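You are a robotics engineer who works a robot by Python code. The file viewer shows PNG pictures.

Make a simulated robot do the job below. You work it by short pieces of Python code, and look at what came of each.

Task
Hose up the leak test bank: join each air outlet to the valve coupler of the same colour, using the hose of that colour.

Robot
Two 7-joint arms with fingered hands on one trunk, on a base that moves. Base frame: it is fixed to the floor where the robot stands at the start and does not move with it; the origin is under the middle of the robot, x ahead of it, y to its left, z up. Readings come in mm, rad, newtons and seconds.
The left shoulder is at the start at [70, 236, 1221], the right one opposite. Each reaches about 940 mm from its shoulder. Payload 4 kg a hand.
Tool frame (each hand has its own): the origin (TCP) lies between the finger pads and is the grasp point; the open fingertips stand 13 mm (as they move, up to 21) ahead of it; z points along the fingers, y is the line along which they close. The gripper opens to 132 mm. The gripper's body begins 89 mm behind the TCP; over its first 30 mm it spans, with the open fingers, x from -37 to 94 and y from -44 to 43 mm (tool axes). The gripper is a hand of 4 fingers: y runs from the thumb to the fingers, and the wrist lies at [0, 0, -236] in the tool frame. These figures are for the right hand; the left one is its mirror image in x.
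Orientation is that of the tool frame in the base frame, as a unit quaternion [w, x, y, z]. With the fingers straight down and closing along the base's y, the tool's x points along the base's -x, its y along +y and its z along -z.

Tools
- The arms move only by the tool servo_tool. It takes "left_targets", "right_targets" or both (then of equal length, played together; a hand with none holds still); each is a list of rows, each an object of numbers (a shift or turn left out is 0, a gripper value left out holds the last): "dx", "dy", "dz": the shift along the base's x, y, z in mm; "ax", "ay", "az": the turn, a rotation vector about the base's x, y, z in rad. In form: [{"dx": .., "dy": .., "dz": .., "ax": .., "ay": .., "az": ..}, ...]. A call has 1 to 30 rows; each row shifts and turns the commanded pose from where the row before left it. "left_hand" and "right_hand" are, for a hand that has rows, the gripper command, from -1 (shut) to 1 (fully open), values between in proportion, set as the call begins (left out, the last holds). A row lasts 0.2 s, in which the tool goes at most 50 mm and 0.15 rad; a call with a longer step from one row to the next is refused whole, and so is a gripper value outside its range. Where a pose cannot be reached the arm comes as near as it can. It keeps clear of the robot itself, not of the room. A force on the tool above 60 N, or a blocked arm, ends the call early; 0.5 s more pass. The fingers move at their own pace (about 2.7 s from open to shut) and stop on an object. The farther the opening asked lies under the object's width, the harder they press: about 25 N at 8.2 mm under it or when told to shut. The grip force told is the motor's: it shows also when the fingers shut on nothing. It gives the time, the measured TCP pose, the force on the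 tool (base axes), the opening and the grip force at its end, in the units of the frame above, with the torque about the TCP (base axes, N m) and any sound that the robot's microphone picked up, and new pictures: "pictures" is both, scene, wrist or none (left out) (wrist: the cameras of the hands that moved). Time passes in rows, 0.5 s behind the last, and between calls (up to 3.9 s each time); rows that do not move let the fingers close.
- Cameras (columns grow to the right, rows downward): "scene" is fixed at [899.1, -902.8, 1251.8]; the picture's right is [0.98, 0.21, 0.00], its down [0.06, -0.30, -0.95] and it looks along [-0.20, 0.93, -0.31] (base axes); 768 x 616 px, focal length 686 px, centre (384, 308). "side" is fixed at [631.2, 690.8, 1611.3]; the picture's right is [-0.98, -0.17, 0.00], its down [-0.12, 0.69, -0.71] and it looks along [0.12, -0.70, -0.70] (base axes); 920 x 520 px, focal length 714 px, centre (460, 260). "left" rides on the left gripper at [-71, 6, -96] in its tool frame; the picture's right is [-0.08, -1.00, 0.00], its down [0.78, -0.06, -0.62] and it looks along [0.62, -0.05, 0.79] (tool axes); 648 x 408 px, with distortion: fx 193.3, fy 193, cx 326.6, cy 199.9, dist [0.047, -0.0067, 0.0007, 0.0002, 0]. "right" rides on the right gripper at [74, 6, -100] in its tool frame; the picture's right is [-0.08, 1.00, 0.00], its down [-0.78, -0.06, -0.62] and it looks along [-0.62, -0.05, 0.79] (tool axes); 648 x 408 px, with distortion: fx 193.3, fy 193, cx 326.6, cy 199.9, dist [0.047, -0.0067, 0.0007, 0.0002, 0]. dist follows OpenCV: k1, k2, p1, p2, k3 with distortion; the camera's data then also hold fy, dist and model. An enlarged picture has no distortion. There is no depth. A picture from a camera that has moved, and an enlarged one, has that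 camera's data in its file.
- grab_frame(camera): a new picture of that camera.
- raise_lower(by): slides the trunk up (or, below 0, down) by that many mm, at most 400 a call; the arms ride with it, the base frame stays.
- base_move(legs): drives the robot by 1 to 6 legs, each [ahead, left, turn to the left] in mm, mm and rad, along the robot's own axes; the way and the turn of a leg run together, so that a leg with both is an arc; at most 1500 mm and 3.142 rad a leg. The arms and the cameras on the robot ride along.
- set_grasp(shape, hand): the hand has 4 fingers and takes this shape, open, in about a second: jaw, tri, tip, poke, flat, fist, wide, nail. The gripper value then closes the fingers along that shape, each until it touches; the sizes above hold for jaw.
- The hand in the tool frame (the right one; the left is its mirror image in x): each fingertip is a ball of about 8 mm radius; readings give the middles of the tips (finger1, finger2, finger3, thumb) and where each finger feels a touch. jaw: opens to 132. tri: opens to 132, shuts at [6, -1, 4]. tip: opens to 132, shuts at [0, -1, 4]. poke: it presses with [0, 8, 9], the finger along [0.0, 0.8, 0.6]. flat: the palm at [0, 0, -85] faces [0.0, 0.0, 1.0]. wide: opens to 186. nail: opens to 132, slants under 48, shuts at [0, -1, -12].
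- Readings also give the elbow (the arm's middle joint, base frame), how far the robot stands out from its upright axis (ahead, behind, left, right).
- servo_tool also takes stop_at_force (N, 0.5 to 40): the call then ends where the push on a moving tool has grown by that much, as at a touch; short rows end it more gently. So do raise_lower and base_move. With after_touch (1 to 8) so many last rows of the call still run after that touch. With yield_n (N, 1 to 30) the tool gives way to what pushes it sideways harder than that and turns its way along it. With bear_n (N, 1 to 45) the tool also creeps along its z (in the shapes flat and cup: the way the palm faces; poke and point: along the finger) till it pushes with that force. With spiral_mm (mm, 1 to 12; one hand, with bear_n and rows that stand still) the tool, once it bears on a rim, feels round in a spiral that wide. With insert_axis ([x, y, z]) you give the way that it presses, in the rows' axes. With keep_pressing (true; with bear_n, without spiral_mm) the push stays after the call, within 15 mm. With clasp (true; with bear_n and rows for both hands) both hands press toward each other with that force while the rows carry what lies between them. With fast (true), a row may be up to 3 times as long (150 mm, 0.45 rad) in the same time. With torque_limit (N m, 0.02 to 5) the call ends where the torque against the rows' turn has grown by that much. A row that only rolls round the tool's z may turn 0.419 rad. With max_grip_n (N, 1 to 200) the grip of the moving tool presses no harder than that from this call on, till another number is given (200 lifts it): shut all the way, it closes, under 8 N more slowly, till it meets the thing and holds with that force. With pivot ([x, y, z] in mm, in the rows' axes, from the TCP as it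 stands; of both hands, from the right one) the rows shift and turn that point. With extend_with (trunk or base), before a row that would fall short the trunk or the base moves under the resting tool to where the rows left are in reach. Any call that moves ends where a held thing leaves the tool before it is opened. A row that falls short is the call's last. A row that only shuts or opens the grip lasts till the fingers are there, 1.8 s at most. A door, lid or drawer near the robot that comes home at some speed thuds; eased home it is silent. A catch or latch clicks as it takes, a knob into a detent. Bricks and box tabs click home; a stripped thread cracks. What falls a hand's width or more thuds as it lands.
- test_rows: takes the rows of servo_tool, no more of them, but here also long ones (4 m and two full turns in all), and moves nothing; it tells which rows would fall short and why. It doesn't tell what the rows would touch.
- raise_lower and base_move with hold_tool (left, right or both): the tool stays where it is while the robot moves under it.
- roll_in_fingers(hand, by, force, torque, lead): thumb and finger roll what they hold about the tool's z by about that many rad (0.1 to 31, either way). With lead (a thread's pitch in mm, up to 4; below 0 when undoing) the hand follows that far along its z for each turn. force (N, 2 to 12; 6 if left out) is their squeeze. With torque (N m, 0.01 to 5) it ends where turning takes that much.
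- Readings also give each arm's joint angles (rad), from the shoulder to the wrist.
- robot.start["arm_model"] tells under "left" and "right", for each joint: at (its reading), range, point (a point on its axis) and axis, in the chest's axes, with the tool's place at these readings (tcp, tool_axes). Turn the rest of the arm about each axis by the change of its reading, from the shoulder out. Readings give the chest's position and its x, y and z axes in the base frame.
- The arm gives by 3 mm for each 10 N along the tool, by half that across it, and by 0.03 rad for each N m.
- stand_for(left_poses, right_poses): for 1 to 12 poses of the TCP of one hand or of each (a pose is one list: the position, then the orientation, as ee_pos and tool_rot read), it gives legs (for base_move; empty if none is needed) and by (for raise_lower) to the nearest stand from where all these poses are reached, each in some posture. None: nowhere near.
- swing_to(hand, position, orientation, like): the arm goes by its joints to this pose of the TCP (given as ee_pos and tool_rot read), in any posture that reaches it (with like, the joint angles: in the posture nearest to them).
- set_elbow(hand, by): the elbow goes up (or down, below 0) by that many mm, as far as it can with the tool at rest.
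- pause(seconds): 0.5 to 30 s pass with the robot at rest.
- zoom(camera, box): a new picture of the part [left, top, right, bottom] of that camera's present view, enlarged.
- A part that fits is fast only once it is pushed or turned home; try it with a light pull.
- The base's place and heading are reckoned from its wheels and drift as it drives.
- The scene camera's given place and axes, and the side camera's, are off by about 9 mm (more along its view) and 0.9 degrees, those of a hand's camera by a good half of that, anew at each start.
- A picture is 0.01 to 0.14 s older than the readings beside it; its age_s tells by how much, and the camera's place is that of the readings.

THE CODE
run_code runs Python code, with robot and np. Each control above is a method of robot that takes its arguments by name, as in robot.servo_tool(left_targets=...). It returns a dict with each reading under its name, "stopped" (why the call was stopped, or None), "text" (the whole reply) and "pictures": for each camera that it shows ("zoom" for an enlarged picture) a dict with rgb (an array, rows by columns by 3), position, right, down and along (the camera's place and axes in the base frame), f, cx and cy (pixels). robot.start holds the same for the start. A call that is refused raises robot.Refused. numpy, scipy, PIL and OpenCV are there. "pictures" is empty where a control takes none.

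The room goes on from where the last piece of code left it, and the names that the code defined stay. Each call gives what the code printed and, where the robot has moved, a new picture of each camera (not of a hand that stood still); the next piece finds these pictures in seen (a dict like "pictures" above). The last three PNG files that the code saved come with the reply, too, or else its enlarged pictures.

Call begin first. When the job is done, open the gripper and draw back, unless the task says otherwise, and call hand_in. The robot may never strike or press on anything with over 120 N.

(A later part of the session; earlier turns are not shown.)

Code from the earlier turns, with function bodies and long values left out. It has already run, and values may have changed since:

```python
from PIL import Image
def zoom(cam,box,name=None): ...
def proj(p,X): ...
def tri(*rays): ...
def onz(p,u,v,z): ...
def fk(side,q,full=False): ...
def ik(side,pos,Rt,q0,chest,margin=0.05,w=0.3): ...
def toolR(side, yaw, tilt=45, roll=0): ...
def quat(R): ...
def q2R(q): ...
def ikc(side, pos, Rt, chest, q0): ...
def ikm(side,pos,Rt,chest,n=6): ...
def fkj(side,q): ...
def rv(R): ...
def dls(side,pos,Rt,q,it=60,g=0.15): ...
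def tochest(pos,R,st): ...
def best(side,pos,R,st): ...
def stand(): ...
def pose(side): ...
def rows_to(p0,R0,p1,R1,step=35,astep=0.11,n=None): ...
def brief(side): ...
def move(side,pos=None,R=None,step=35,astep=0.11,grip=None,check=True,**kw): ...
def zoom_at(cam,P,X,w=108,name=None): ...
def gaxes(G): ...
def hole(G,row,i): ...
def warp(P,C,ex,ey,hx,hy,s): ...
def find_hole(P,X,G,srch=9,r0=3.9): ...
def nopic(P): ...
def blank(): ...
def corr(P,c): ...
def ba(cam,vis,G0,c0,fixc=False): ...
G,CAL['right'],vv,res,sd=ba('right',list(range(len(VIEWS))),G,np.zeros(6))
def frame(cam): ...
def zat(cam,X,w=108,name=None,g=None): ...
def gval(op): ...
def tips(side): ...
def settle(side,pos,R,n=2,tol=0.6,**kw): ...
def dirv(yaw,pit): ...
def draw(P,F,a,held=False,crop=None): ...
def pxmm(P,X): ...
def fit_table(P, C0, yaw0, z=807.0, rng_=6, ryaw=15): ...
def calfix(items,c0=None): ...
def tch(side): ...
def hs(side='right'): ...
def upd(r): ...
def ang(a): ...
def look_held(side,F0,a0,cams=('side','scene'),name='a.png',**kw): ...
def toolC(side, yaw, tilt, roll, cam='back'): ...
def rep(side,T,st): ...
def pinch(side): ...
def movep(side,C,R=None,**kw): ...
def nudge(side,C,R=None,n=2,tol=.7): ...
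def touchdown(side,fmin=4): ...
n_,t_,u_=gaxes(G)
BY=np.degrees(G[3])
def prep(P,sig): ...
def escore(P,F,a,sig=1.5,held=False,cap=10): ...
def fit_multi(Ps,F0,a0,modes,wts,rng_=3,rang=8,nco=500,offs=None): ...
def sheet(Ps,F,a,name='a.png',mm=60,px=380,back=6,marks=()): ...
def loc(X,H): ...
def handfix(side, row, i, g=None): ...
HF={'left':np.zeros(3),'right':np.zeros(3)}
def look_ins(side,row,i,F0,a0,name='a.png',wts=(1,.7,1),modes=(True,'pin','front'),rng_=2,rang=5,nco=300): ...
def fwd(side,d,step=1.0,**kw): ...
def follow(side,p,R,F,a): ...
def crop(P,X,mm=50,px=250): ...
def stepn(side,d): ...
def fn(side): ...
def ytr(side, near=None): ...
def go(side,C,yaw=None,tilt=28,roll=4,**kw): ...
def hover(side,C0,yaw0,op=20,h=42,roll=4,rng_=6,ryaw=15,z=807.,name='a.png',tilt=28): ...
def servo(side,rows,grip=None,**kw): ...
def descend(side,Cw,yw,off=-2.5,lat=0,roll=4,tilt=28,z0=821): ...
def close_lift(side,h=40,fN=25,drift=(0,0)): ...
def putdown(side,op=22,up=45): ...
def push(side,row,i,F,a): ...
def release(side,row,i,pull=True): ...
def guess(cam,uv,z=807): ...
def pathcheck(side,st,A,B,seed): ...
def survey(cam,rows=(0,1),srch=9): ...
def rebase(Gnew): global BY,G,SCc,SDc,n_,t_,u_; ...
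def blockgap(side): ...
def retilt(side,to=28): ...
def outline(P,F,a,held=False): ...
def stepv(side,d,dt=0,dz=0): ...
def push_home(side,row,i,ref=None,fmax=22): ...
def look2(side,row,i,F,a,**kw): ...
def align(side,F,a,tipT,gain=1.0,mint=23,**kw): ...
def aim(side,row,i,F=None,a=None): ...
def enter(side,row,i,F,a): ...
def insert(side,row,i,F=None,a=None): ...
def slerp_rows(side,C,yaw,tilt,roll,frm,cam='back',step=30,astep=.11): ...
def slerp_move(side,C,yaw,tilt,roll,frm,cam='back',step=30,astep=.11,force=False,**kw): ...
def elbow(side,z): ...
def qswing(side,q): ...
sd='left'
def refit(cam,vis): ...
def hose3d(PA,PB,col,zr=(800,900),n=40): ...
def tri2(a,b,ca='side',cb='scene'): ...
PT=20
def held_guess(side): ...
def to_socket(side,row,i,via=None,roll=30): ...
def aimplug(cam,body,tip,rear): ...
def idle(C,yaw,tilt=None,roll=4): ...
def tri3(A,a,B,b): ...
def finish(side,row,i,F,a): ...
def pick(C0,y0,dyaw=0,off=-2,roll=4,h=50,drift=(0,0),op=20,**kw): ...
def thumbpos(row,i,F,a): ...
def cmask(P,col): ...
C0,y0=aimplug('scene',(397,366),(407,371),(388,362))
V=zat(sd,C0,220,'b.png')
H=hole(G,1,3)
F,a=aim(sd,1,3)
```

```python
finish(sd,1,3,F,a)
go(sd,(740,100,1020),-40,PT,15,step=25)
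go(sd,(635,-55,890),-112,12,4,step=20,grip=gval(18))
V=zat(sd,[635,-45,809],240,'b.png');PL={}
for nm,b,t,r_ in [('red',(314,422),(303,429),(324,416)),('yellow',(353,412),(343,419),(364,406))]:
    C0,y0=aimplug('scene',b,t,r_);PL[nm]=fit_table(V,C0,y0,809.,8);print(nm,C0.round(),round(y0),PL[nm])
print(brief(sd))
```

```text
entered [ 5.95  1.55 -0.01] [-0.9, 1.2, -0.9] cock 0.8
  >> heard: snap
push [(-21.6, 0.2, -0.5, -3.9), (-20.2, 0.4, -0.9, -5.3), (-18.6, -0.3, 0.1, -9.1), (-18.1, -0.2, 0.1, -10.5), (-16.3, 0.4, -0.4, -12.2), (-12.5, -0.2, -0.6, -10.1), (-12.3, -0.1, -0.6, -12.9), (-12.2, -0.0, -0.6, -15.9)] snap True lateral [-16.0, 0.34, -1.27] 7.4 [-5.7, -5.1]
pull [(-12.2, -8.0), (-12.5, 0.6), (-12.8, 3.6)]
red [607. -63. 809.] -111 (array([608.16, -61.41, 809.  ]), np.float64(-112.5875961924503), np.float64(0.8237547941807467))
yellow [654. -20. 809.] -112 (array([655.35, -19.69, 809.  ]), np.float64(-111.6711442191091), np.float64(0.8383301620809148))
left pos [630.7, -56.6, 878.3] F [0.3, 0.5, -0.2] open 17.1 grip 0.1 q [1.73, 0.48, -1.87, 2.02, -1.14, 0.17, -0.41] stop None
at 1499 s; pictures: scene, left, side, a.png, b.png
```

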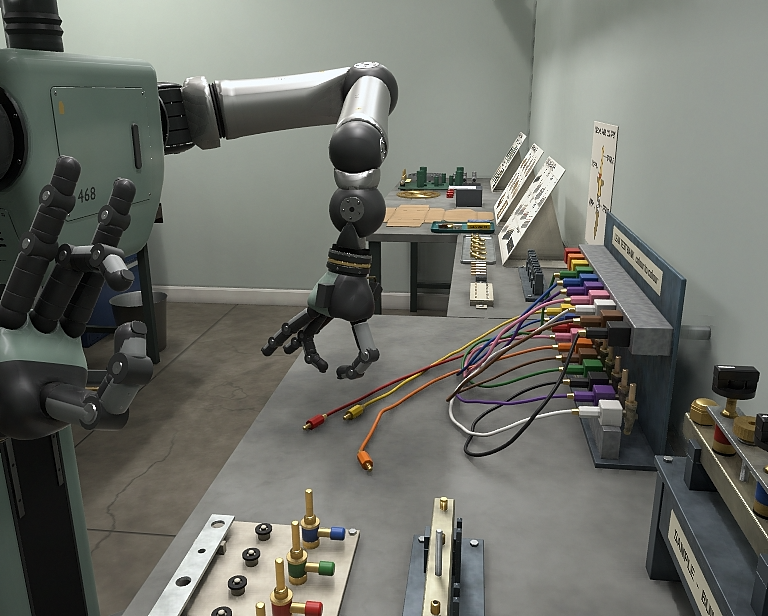

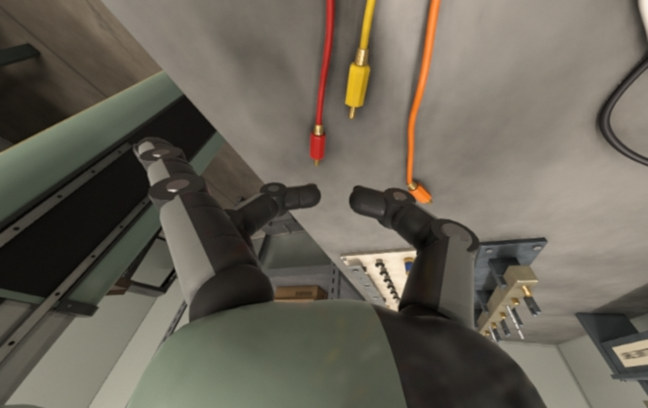

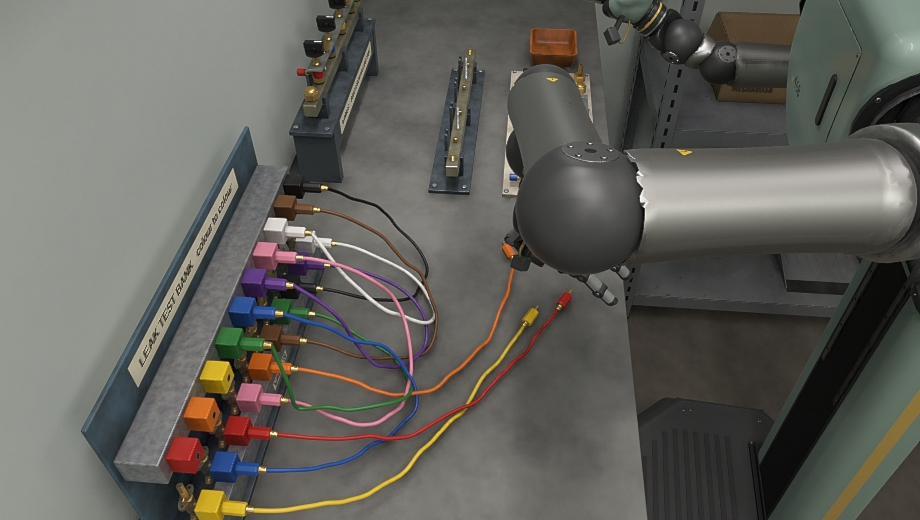

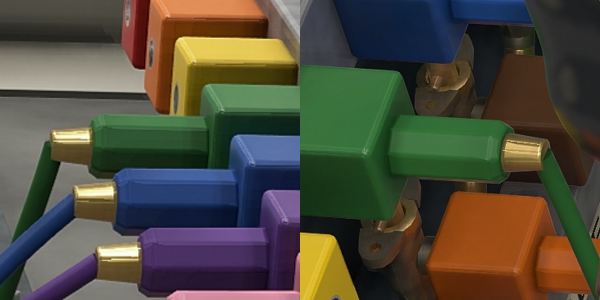

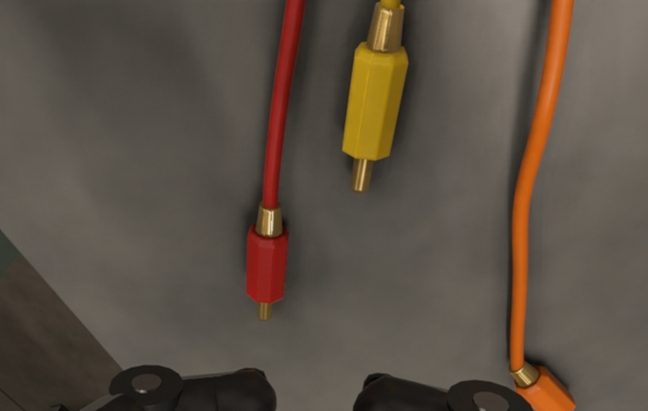

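```python
Cw,yw=pick(PL['yellow'][0],PL['yellow'][1],op=19,roll=3.5,drift=(8,18))
go(sd,(690,110,930),-75,PT,14,step=12,astep=.07,stop_at_force=3)
go(sd,(770,240,995),-10,PT,28,step=12,astep=.07,stop_at_force=3);print(hs(sd),brief(sd))
zoom('scene',[280,230,660,530],'a.png');zat(sd,pinch(sd),190,'b.png');
```

```text
plug [655.54 -19.93 809.  ] -111.6 0.86 left pos [653.7, -18.6, 839.3] F [-0.5, -0.5, 0.1] open 18.4 grip 0.0 q [1.64, 0.64, -1.93, 1.92, -1.02, 0.22, -0.65] stop None
down: finger [637.1  -12.79 811.45] thumb [671.58 -26.09 811.79] idle z [808.36 824.63] F [0.7, -0.69, 4.03] [None, None, None, [-6.7, -17.2, -4.0]]
  along -0.4 lat -0.2
closed 10.6 lifted pos [661.0, -4.3, 847.5] F [1.5, -0.3, -0.9] open 9.3 grip 10.8 tips [[-22.8, 82.1, 1.6], [-0.4, 11.1, -11.2], [22.9, 78.1, 3.7], [0.1, -15.2, -13.2]] touch [None, [0.5, 6.4, -10.6], None, [-0.2, -8.1, -12.2]] stop None
pos [774.1, 231.0, 985.6] F [-0.2, -0.7, -0.3] open 9.0 grip 11.3 tips [[-23.0, 78.4, 4.3], [-0.4, 11.1, -11.2], [23.2, 77.4, 4.0], [0.1, -15.2, -13.2]] touch [None, [0.5, 5.5, -11.1], None, [-0.1, -8.1, -11.9]] stop None left pos [774.1, 231.0, 985.6] F [-0.2, -0.7, -0.3] open 9.0 grip 11.3 q [1.77, 1.32, -1.71, 1.78, -1.09, 0.38, 0.49] stop None
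at 1526 s; pictures: scene, left, side, a.png, b.png
```

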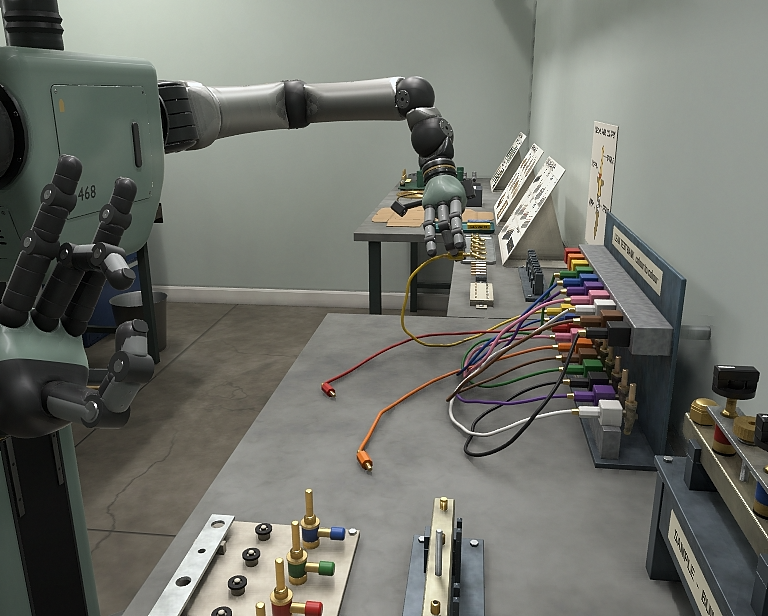

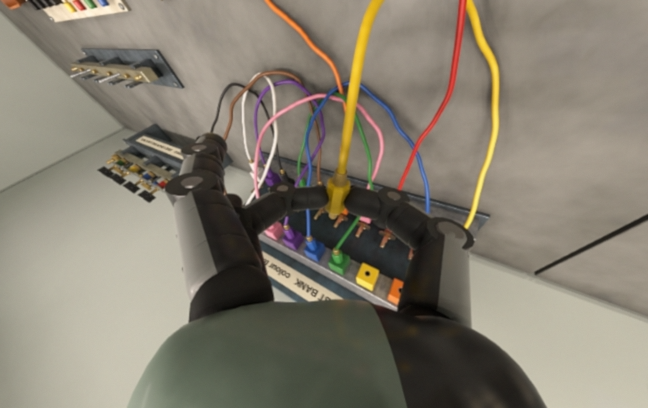

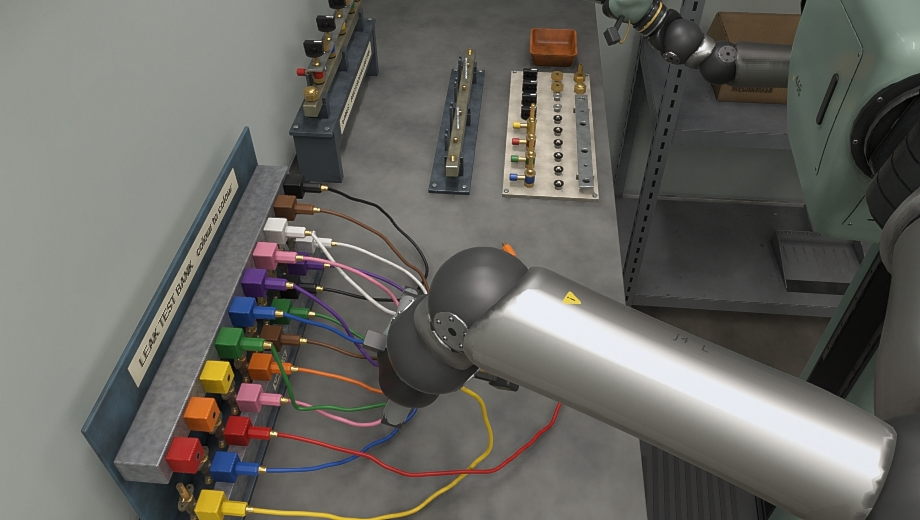

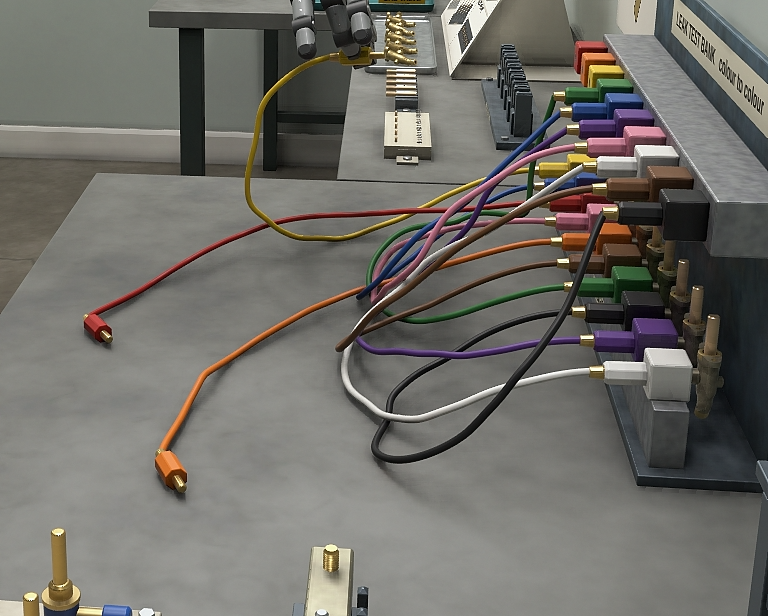

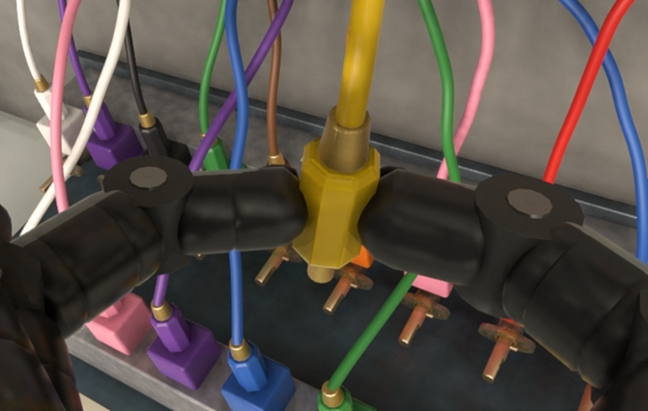

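```python
to_socket(sd,1,2,roll=32)
F,a=aim(sd,1,2);print(thumbpos(1,2,F,a))
```

```text
pos [927.7, 259.4, 966.6] F [-0.1, 0.1, 0.3] open 8.9 grip 10.9 tips [[-23.0, 78.4, 4.3], [-0.4, 11.1, -11.2], [23.2, 77.4, 4.0], [0.1, -15.2, -13.2]] touch [None, [0.3, 5.6, -10.9], None, [0.3, -7.7, -11.3]] stop None
  tip [-16.62   1.15   4.98] ang [2.7 5.1] sc [0.78, 0.02, 0.82] hf [0.27 0.14 0.66] 1 tilt 20.0 op 8.9
  tip [-4.14  0.12  0.66] ang [0.  0.6] sc [0.81, 0.02, 0.75] hf [-0.27 -0.43 -0.65] 1 tilt 15.2 op 8.9
[array([-14.61,   1.32,   1.65]), array([-14.84,  12.63,  -4.22]), array([-15.84,  38.47, -15.69]), array([-20.49,  68.03, -13.56]), array([ 11.36, -72.29,  37.29])]
at 1532 s; pictures: scene, left, side, a.png
```

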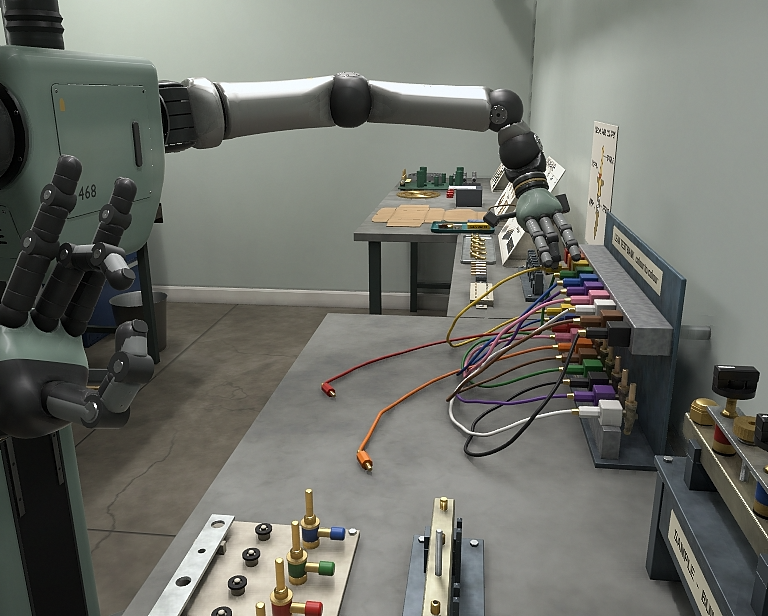

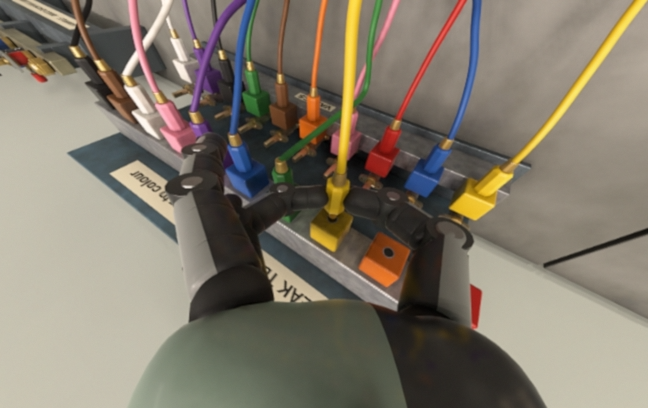

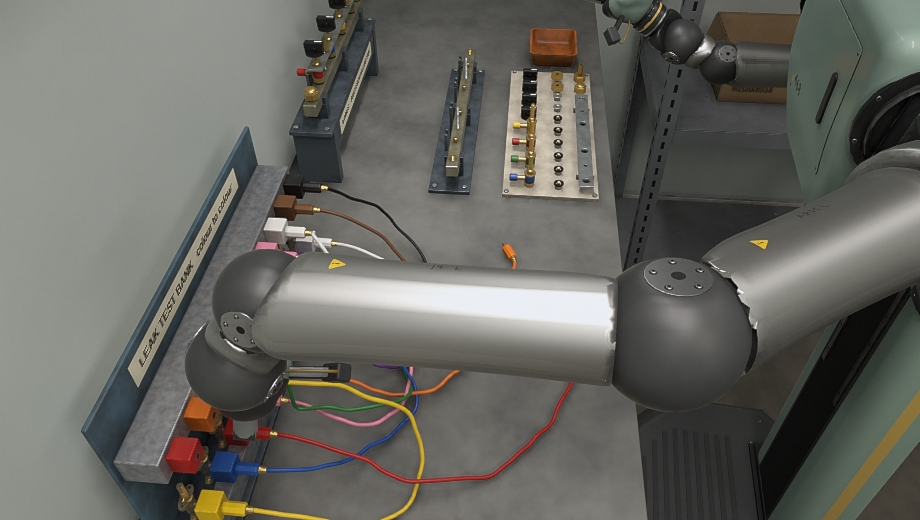

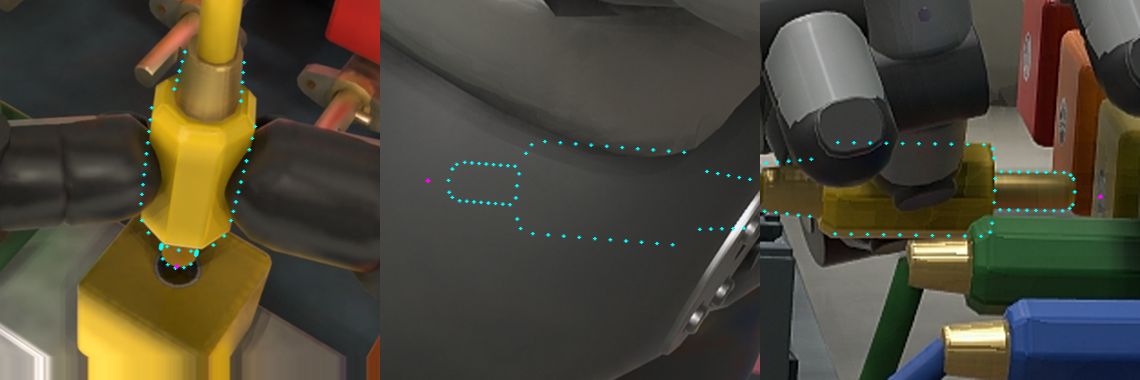

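```python
finish(sd,1,2,F,a)
import shutil;shutil.copy('a.png','c.png')
go(sd,(740,100,1020),-30,PT,15,step=25)
C0,y0=aimplug('scene',(364,460),(371,471),(359,451));print(C0,y0,idle(C0,y0))
go(sd,(C0[0],C0[1]+10,900),y0,PT,4,step=20,grip=gval(20))
Cw,yw=pick(C0,y0,ryaw=22,drift=(0,20));zat(sd,pinch(sd),190,'b.png');
```

```text
entered [ 5.27 -1.45 -0.99] [-1.3, -0.6, -0.4] cock 0.6
  >> heard: snap
push [(-20.8, 1.0, 0.9, -3.6), (-19.4, -0.3, -0.2, -6.1), (-18.3, 1.3, -0.0, -8.7), (-16.7, -0.4, 1.3, -11.2), (-14.8, 0.7, -0.5, -11.0), (-13.5, -0.1, -1.1, -10.6), (-13.4, -0.0, -1.0, -13.0), (-12.3, 0.5, 0.1, -18.2)] snap True lateral [-18.07, -2.42, 0.92] 8.1 [-13.9, -14.0]
pull [(-12.5, -9.9), (-14.2, 1.1), (-14.3, 4.4)]
[ 702.77 -152.74  809.  ] -59.5749260347674 [[ 603. -186.  809.]
 [ 626. -223.  825.]
 [ 661. -171.  829.]
 [ 756. -113.  828.]]
plug [ 701.19 -149.94  809.  ] -59.2 0.83 left pos [700.9, -154.4, 841.1] F [0.8, -0.1, -0.4] open 20.2 grip 0.1 q [1.61, 0.34, -1.88, 1.87, -0.93, -0.15, 0.46] stop None
down: finger [ 684.52 -159.34  812.55] thumb [ 718.91 -138.06  811.51] idle z [810.23 826.08] F [0.57, 0.1, 4.03] [None, None, None, [-6.2, -22.0, -4.0]]
  along -1.0 lat 1.1
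closed 9.9 lifted pos [702.2, -131.2, 847.9] F [0.0, -0.6, -1.2] open 8.2 grip 11.4 tips [[-22.8, 88.4, -0.7], [0.3, 11.1, -9.8], [22.7, 78.2, 3.5], [-0.3, -15.0, -12.9]] touch [None, [-0.7, 6.0, -10.2], None, [0.0, -8.3, -10.9]] stop None
at 1568 s; pictures: scene, left, side, c.png, a.png, b.png
```

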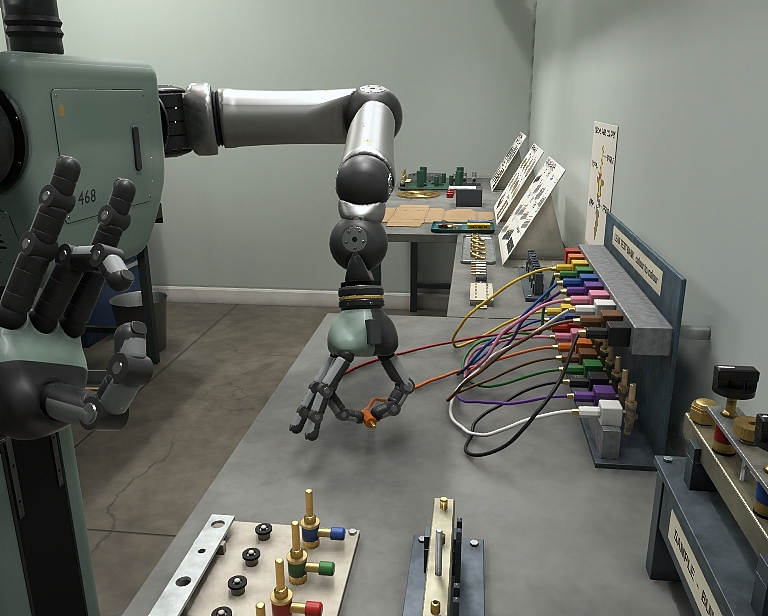

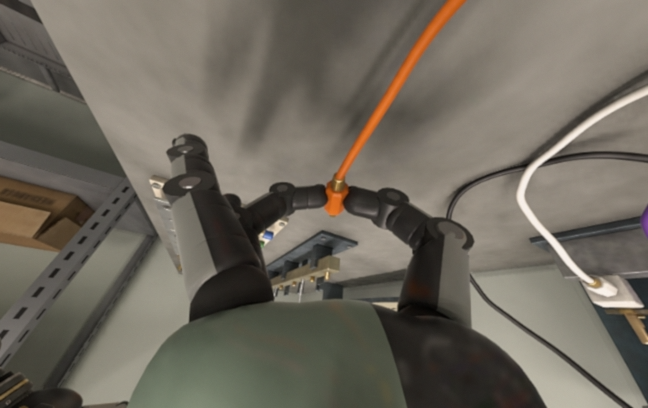

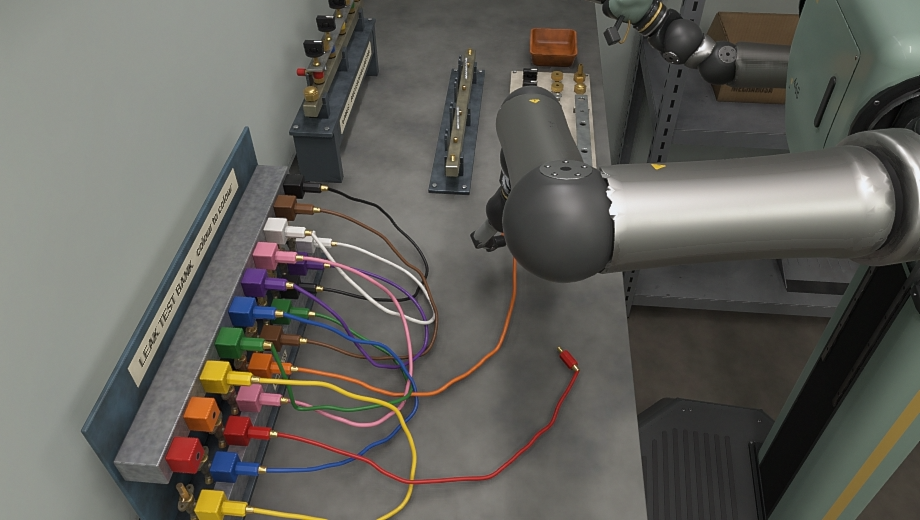

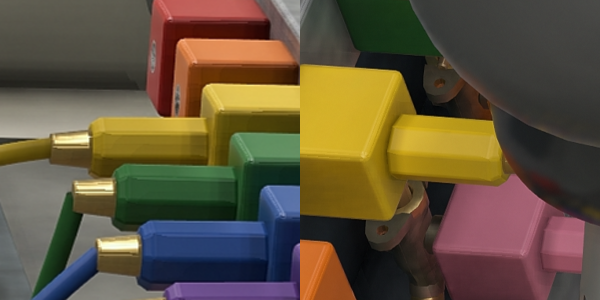

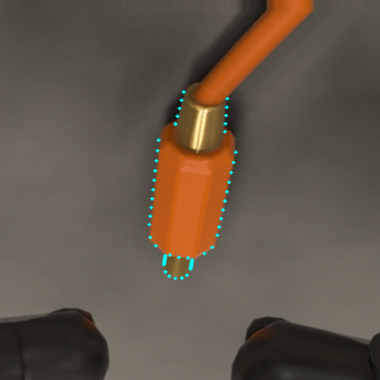

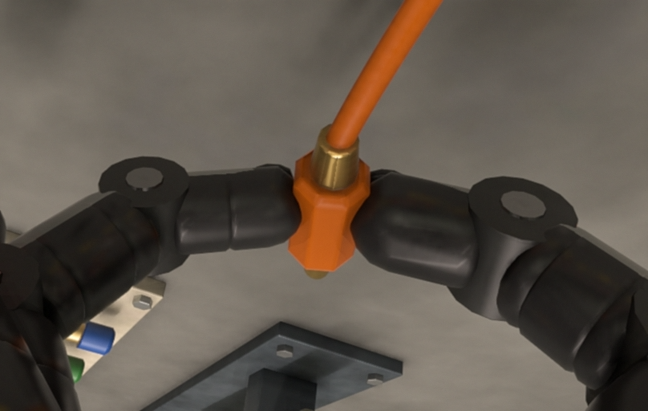

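```python
go(sd,(650,20,930),-45,PT,15,step=14,astep=.07,stop_at_force=3)
go(sd,(680,220,995),-15,PT,26,step=12,astep=.07,stop_at_force=3)
go(sd,(780,305,1015),0,PT,30,step=10,astep=.07,stop_at_force=3);print(hs(sd),brief(sd))
H=hole(G,1,1);go(sd,H-120*n_+[0,0,20],BY,PT,32,step=10,stop_at_force=3)
to_socket(sd,1,1,roll=32)
F,a=aim(sd,1,1);print(thumbpos(1,1,F,a),brief(sd))
```

```text
pos [784.0, 298.7, 1003.7] F [0.5, 0.2, 0.1] open 8.2 grip 11.2 tips [[-23.1, 83.0, 1.6], [0.3, 11.1, -9.8], [22.7, 78.2, 3.5], [-0.3, -15.0, -12.9]] touch [None, [-0.1, 6.1, -9.9], None, [-0.9, -8.3, -9.7]] stop None left pos [784.0, 298.7, 1003.7] F [0.5, 0.2, 0.1] open 8.2 grip 11.2 q [1.84, 1.38, -1.74, 1.66, -1.14, 0.42, 0.5] stop None
pos [922.7, 308.8, 964.3] F [0.0, 0.6, -0.3] open 8.2 grip 10.6 tips [[-23.1, 83.0, 1.6], [0.3, 11.1, -9.8], [22.7, 78.2, 3.5], [-0.3, -15.0, -12.9]] touch [None, [0.1, 5.9, -10.0], None, [-0.3, -8.7, -10.7]] stop None
  tip [-13.56   0.57   0.98] ang [1.3 0.5] sc [0.75, 0.03, 0.86] hf [ 0.2  -0.02  0.12] 2 tilt 19.8 op 8.2
  tip [-5.31 -0.07  0.41] ang [0.7 1. ] sc [0.81, 0.08, 0.76] hf [ 0.82 -0.77 -0.06] 2 tilt 19.8 op 8.2
[array([-16.92,   1.82,   2.66]), array([-17.09,  13.07,  -3.31]), array([-18.06,  38.8 , -15.03]), array([-23.7 ,  68.22, -13.47]), array([  8.72, -70.77,  40.57])] left pos [932.4, 308.2, 964.9] F [-0.1, -0.8, -0.4] open 8.2 grip 11.6 q [1.72, 0.94, -1.86, 1.0, -0.97, 0.62, 0.43] stop None
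at 1599 s; pictures: scene, left, side, a.png
```

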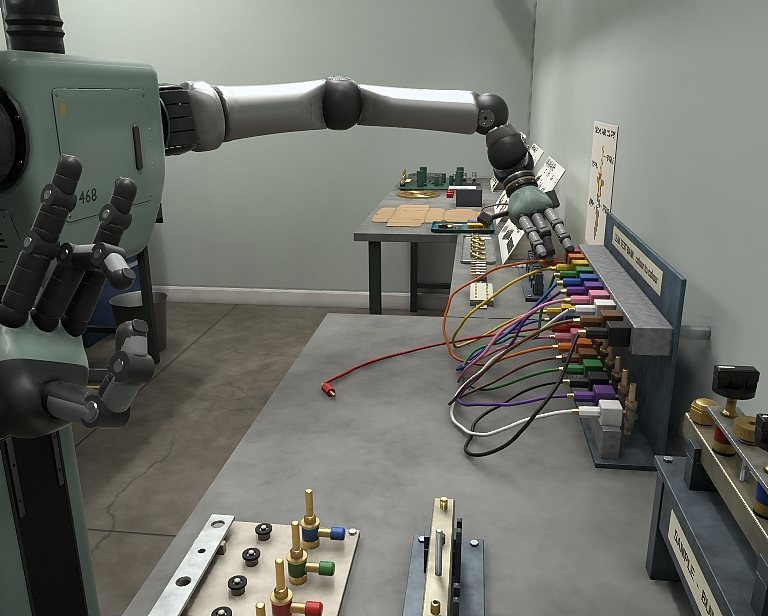

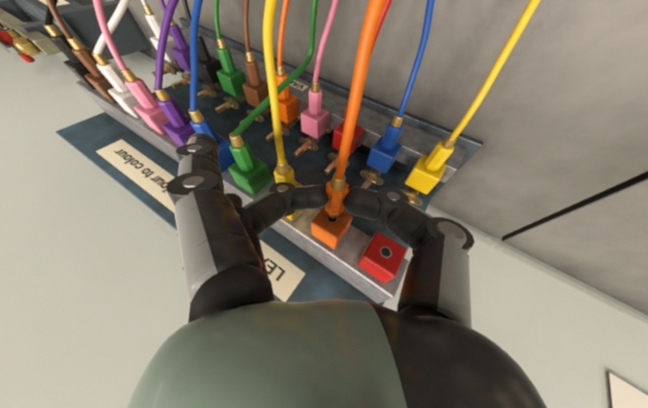

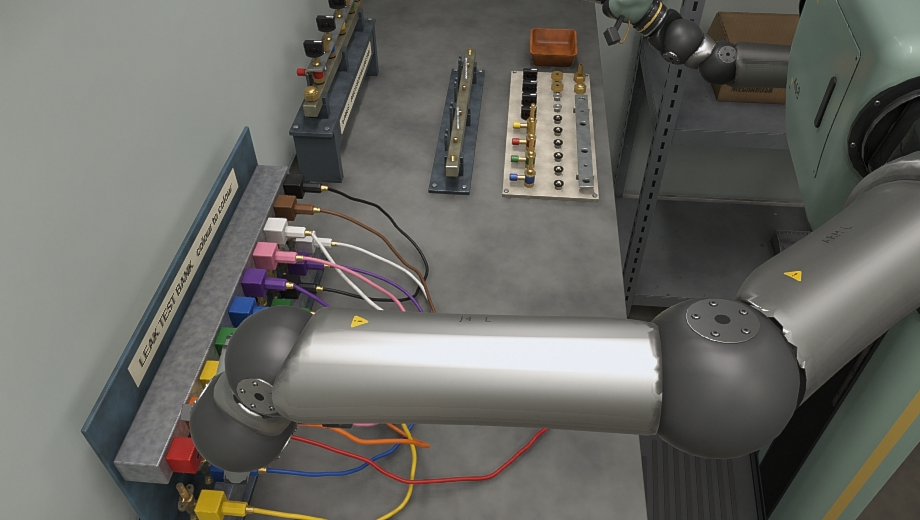

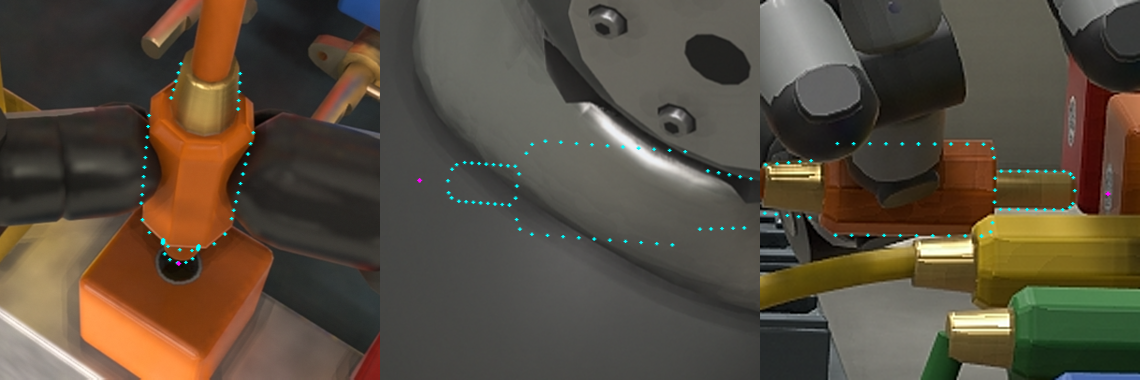

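```python
finish(sd,1,1,F,a)
shutil.copy('a.png','c.png')
go(sd,(740,200,1030),-20,PT,15,step=25)
C0,y0=aimplug('scene',(328,389),(335,396),(323,383));print(C0,y0,idle(C0,y0))
go(sd,(C0[0],C0[1]+10,900),y0,PT,4,step=20,grip=gval(20))
Cw,yw=pick(C0,y0,ryaw=22,drift=(5,15));zat(sd,pinch(sd),190,'b.png');
```

```text
entered [ 3.08  0.64 -0.29] [-1.2, -0.8, 0.3] cock 1.2
  tip [4.13 0.36 0.85] ang [-0.1  1. ] sc [0.8, 0.09, 0.71] hf [ 0.47 -0.17  0.89] 1 tilt 19.8 op 8.1
  >> heard: snap
push [(-22.9, 0.8, 0.5, -3.2), (-22.5, -1.0, 1.2, -5.2), (-22.2, -1.1, 0.0, -8.2), (-20.3, -0.2, 0.5, -11.8), (-17.6, -0.4, 0.9, -11.0), (-16.3, 0.0, -0.4, -9.9), (-16.1, 0.0, -0.3, -12.6), (-15.8, 0.0, -0.3, -17.5)] snap True lateral [-17.13, -4.87, 1.06] 8.3 [-2.4, -2.2]
pull [(-16.0, -10.1), (-16.5, 1.6), (-16.7, 4.0)]
[593.37  52.99 809.  ] -53.54444146140539 [[498.   9. 809.]
 [525. -25. 825.]
 [554.  31. 829.]
 [642.  99. 828.]]
plug [594.1   50.19 809.  ] -50.8 0.83 left pos [590.9, 51.2, 841.0] F [-0.1, 0.5, 0.6] open 19.6 grip 0.1 q [1.61, 1.05, -1.96, 2.43, -0.96, -0.31, 0.32] stop None
down: finger [578.31  38.87 812.37] thumb [605.99  62.94 810.63] idle z [811.31 827.03] F [0.55, 1.13, 4.28] [None, None, None, [-6.0, -20.6, -4.3]]
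  along -2.2 lat -0.4
closed 9.9 lifted pos [599.1, 62.9, 848.4] F [-1.0, -0.2, -0.1] open 8.5 grip 11.2 tips [[-22.9, 80.1, 3.3], [0.1, 11.2, -10.2], [23.6, 83.4, 2.2], [-0.6, -14.9, -13.1]] touch [None, [-0.2, 6.9, -10.4], None, [-0.9, -8.0, -12.3]] stop None
at 1635 s; pictures: scene, left, side, c.png, a.png, b.png
```

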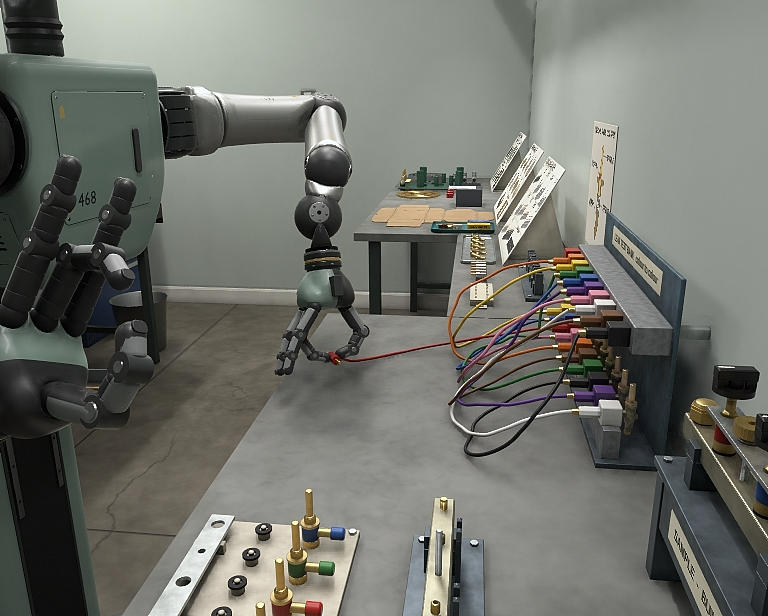

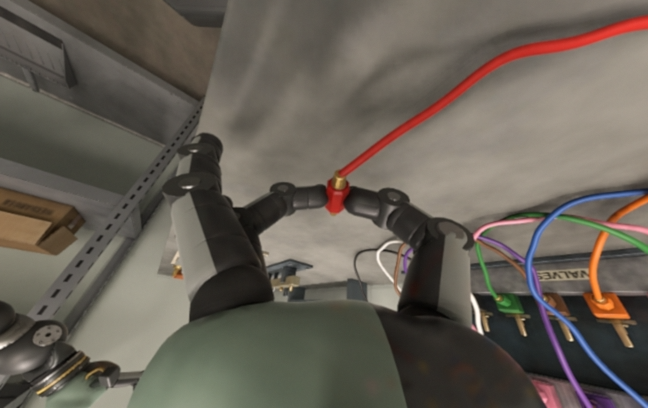

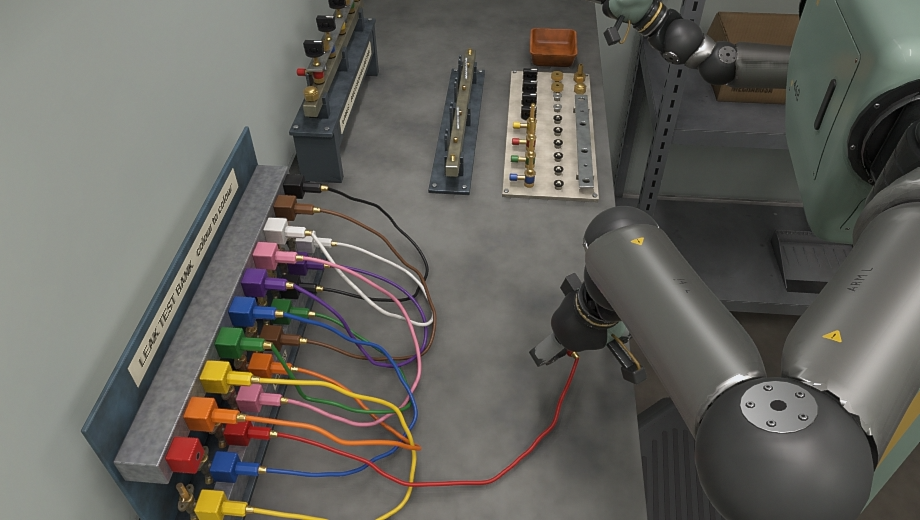

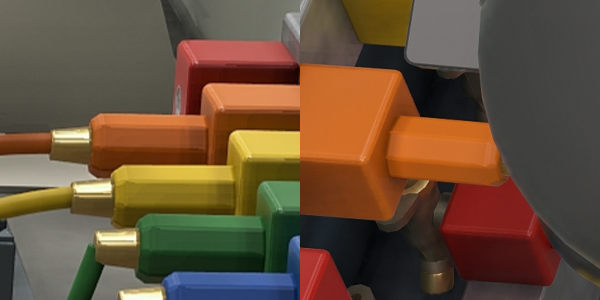

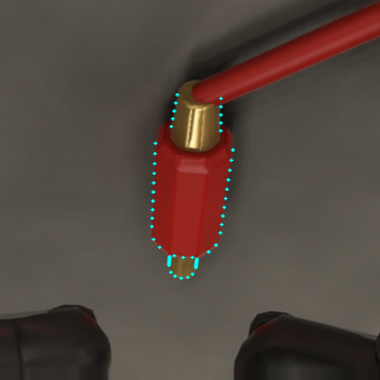

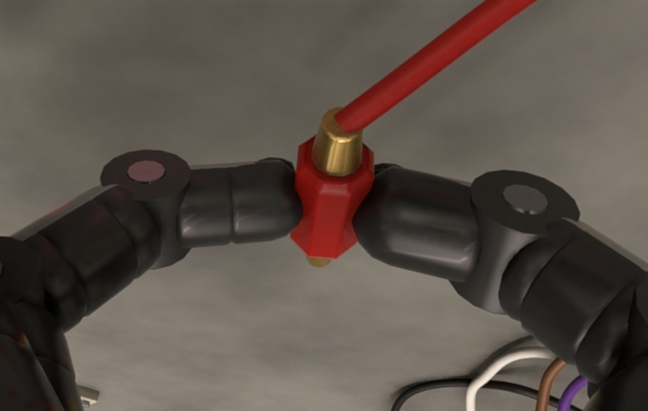

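```python
go(sd,(680,200,950),-35,PT,15,step=14,astep=.07,stop_at_force=3)
go(sd,(770,340,1010),-5,PT,28,step=12,astep=.07,stop_at_force=3);print(hs(sd),brief(sd))
H=hole(G,1,0);go(sd,H-120*n_+[0,0,20],BY,PT,32,step=10,stop_at_force=3)
to_socket(sd,1,0,roll=32)
F,a=aim(sd,1,0);print(thumbpos(1,0,F,a),brief(sd))
```

```text
pos [774.1, 333.1, 999.9] F [0.4, 0.3, 0.3] open 8.4 grip 10.9 tips [[-22.9, 78.1, 4.5], [0.1, 11.2, -10.2], [22.8, 79.4, 2.8], [-0.6, -14.9, -13.1]] touch [None, [-0.5, 6.8, -11.2], None, [0.3, -8.1, -10.6]] stop None left pos [774.1, 333.1, 999.9] F [0.4, 0.3, 0.3] open 8.4 grip 10.9 q [1.82, 1.38, -1.7, 1.57, -1.24, 0.46, 0.3] stop None
pos [919.4, 354.7, 966.0] F [-0.4, -0.3, -0.4] open 8.2 grip 11.1 tips [[-22.9, 78.1, 4.5], [0.1, 11.2, -10.2], [22.8, 79.4, 2.8], [-0.6, -14.9, -13.1]] touch [None, [0.6, 5.7, -10.5], None, [-0.7, -8.0, -11.3]] stop None
  tip [-17.35   0.57   2.03] ang [0.6 0.1] sc [0.74, 0.02, 0.73] hf [ 0.29 -1.23  0.98] 1 tilt 20.0 op 8.2
  tip [-3.76  0.35  0.54] ang [ 1.6 -1.4] sc [0.67, 0.01, 0.72] hf [ 0.29 -1.23  0.98] 0 tilt 20.0 op 8.2
[array([-14.92,   1.95,   2.58]), array([-15.13,  13.24,  -3.32]), array([-16.21,  39.02, -14.9 ]), array([-22.05,  68.4 , -13.2 ]), array([ 11.01, -70.69,  40.2 ])] left pos [932.0, 356.5, 964.8] F [-0.1, 0.4, -0.7] open 8.2 grip 11.3 q [1.74, 0.89, -1.93, 0.8, -1.01, 0.74, 0.3] stop None
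at 1659 s; pictures: scene, left, side, a.png
```

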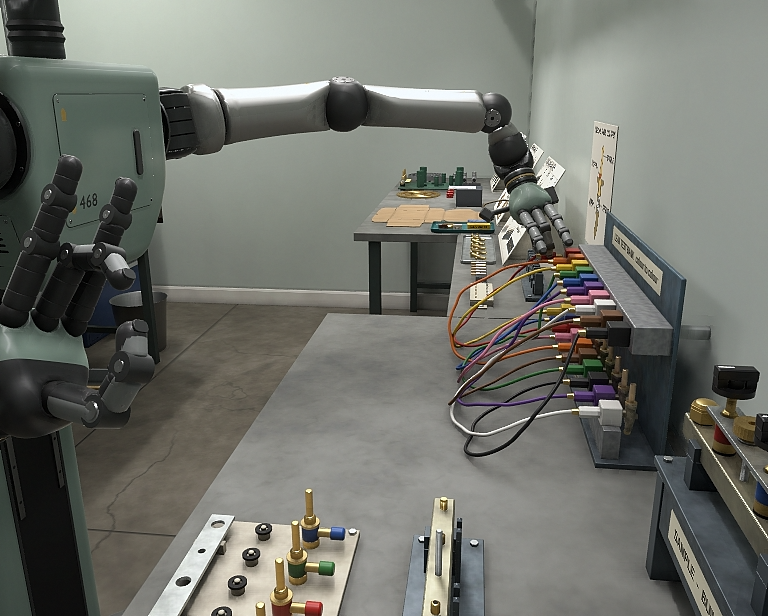

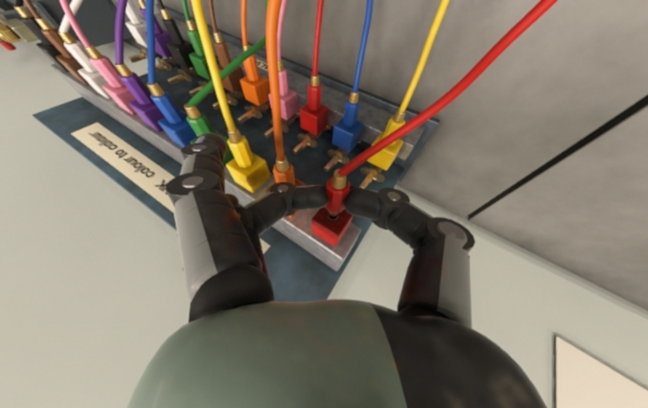

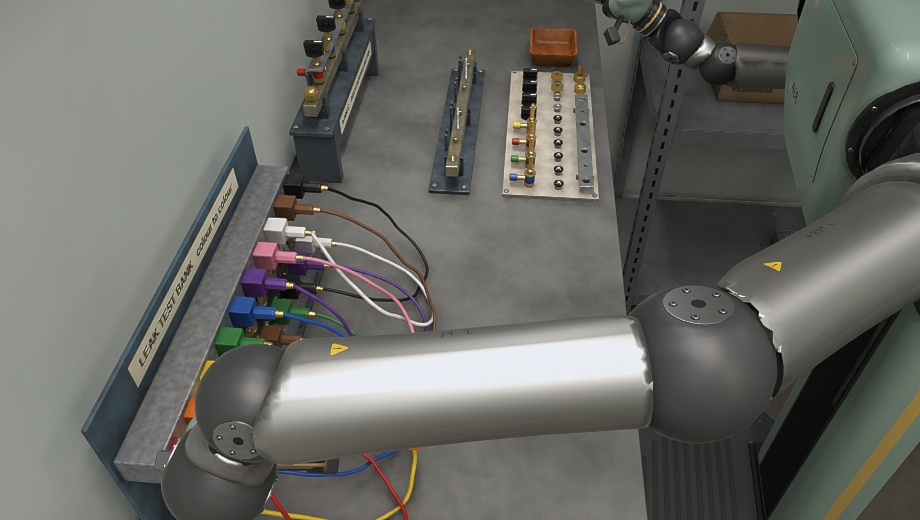

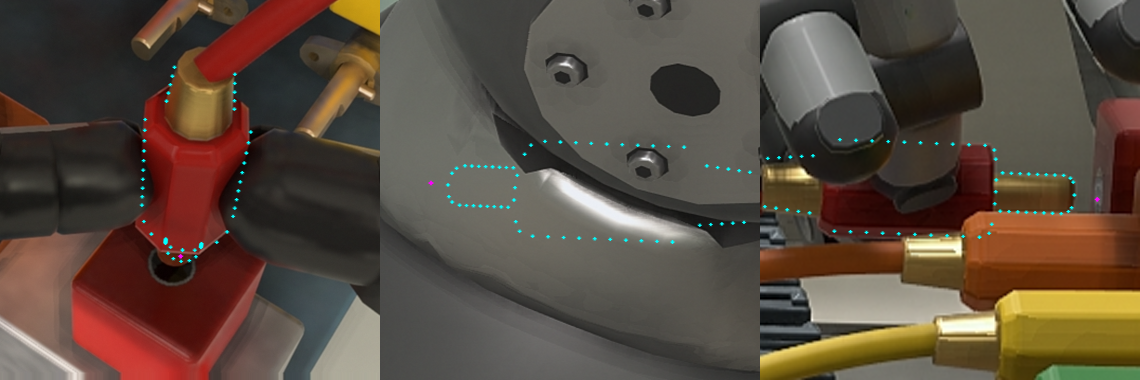

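```python
H=hole(G,1,0);g=frame(sd);P=zat(sd,H,108,'b.png',g=g);d=find_hole(P,H,G,6);print(d,proj(P,H),pxmm(P,H))
F,a,im,sc=look2(sd,1,0,F,a,nco=600,rng_=2.5,rang=6);Image.fromarray(im).save('a.png')
```

```text
{'uv': array([329.14, 217.98]), 'X': array([959.02, 364.98, 972.61]), 'score': 2.4264333248138428, 'r': np.float64(3.2026682979584367), 'res': 0.0900536514648187, 'im': array([[[101,  28,  22],
        [ 99,  26,  19],
        [100,  26,  19],
        ...,
        [115,  88,  75],
        [115,  88,  76],
        [116,  88,  77]],

       [[ 97,  27,  20],
        [ 95,  25,  19],
        [ 95,  26,  19],
        ...,
        [114,  87,  75],
        [116,  88,  77],
        [115,  87,  77]],

       [[ 92,  25,  19],
        [ 89,  23,  17],
        [ 91,  25,  19],
        ...,
        [115,  88,  76],
        [114,  85,  75],
        [115,  87,  77]],

       ...,

       [[ 50,  49,  45],
        [ 50,  49,  45],
        [ 50,  48,  44],
        ...,
        [ 57,   9,   7],
        [ 45,   7,   6],
        [ 33,   7,   5]],

       [[ 50,  48,  43],
        [ 51,  48,  45],
        [ 50,  47,  43],
        ...,
        [ 66,   8,   6],
        [ 59,   8,   6],
        [ 49,   8,   6]],

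       [[ 49,  47,  42],
        [ 49,  47,  43],
        [ 50,  46,  42],
        ...,
        [ 69,   7,   4],
        [ 66,   7,   4],
        [ 61,   8,   5]]], shape=(157, 157, 3), dtype=uint8), 'c': (np.float64(71.72928569208801), np.float64(68.97669494574417))} [328.69 205.82] 7.449066749927972
  tip [-3.79  0.41  0.53] ang [ 1.7 -1.5] sc [0.68, 0.01, 0.72] hf [ 0.29 -1.23  0.98] 0 tilt 20.0 op 8.2
at 1659 s; pictures: b.png, a.png
```

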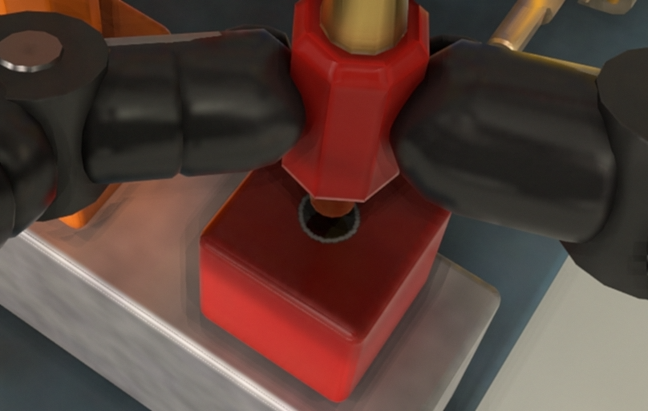

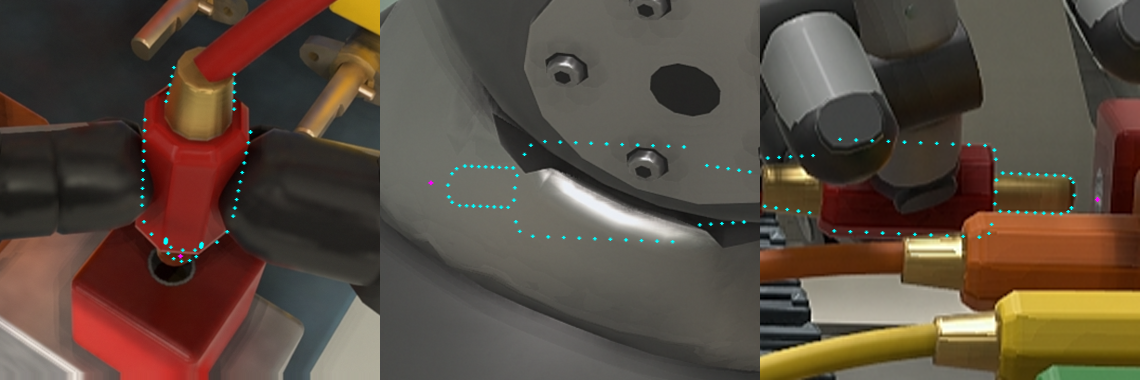

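```python
HF[sd]=H-d['X'];print(HF[sd])
F,a,im,sc=look2(sd,1,0,F,a,nco=600,rng_=2.5,rang=6);Image.fromarray(im).save('a.png')
```

```text
[ 0.09 -1.04 -1.5 ]
  tip [-3.98 -0.12  0.3 ] ang [-0.7 -1.5] sc [0.71, 0.01, 0.69] hf [ 0.09 -1.04 -1.5 ] 0 tilt 20.0 op 8.2
at 1659 s; pictures: a.png
```

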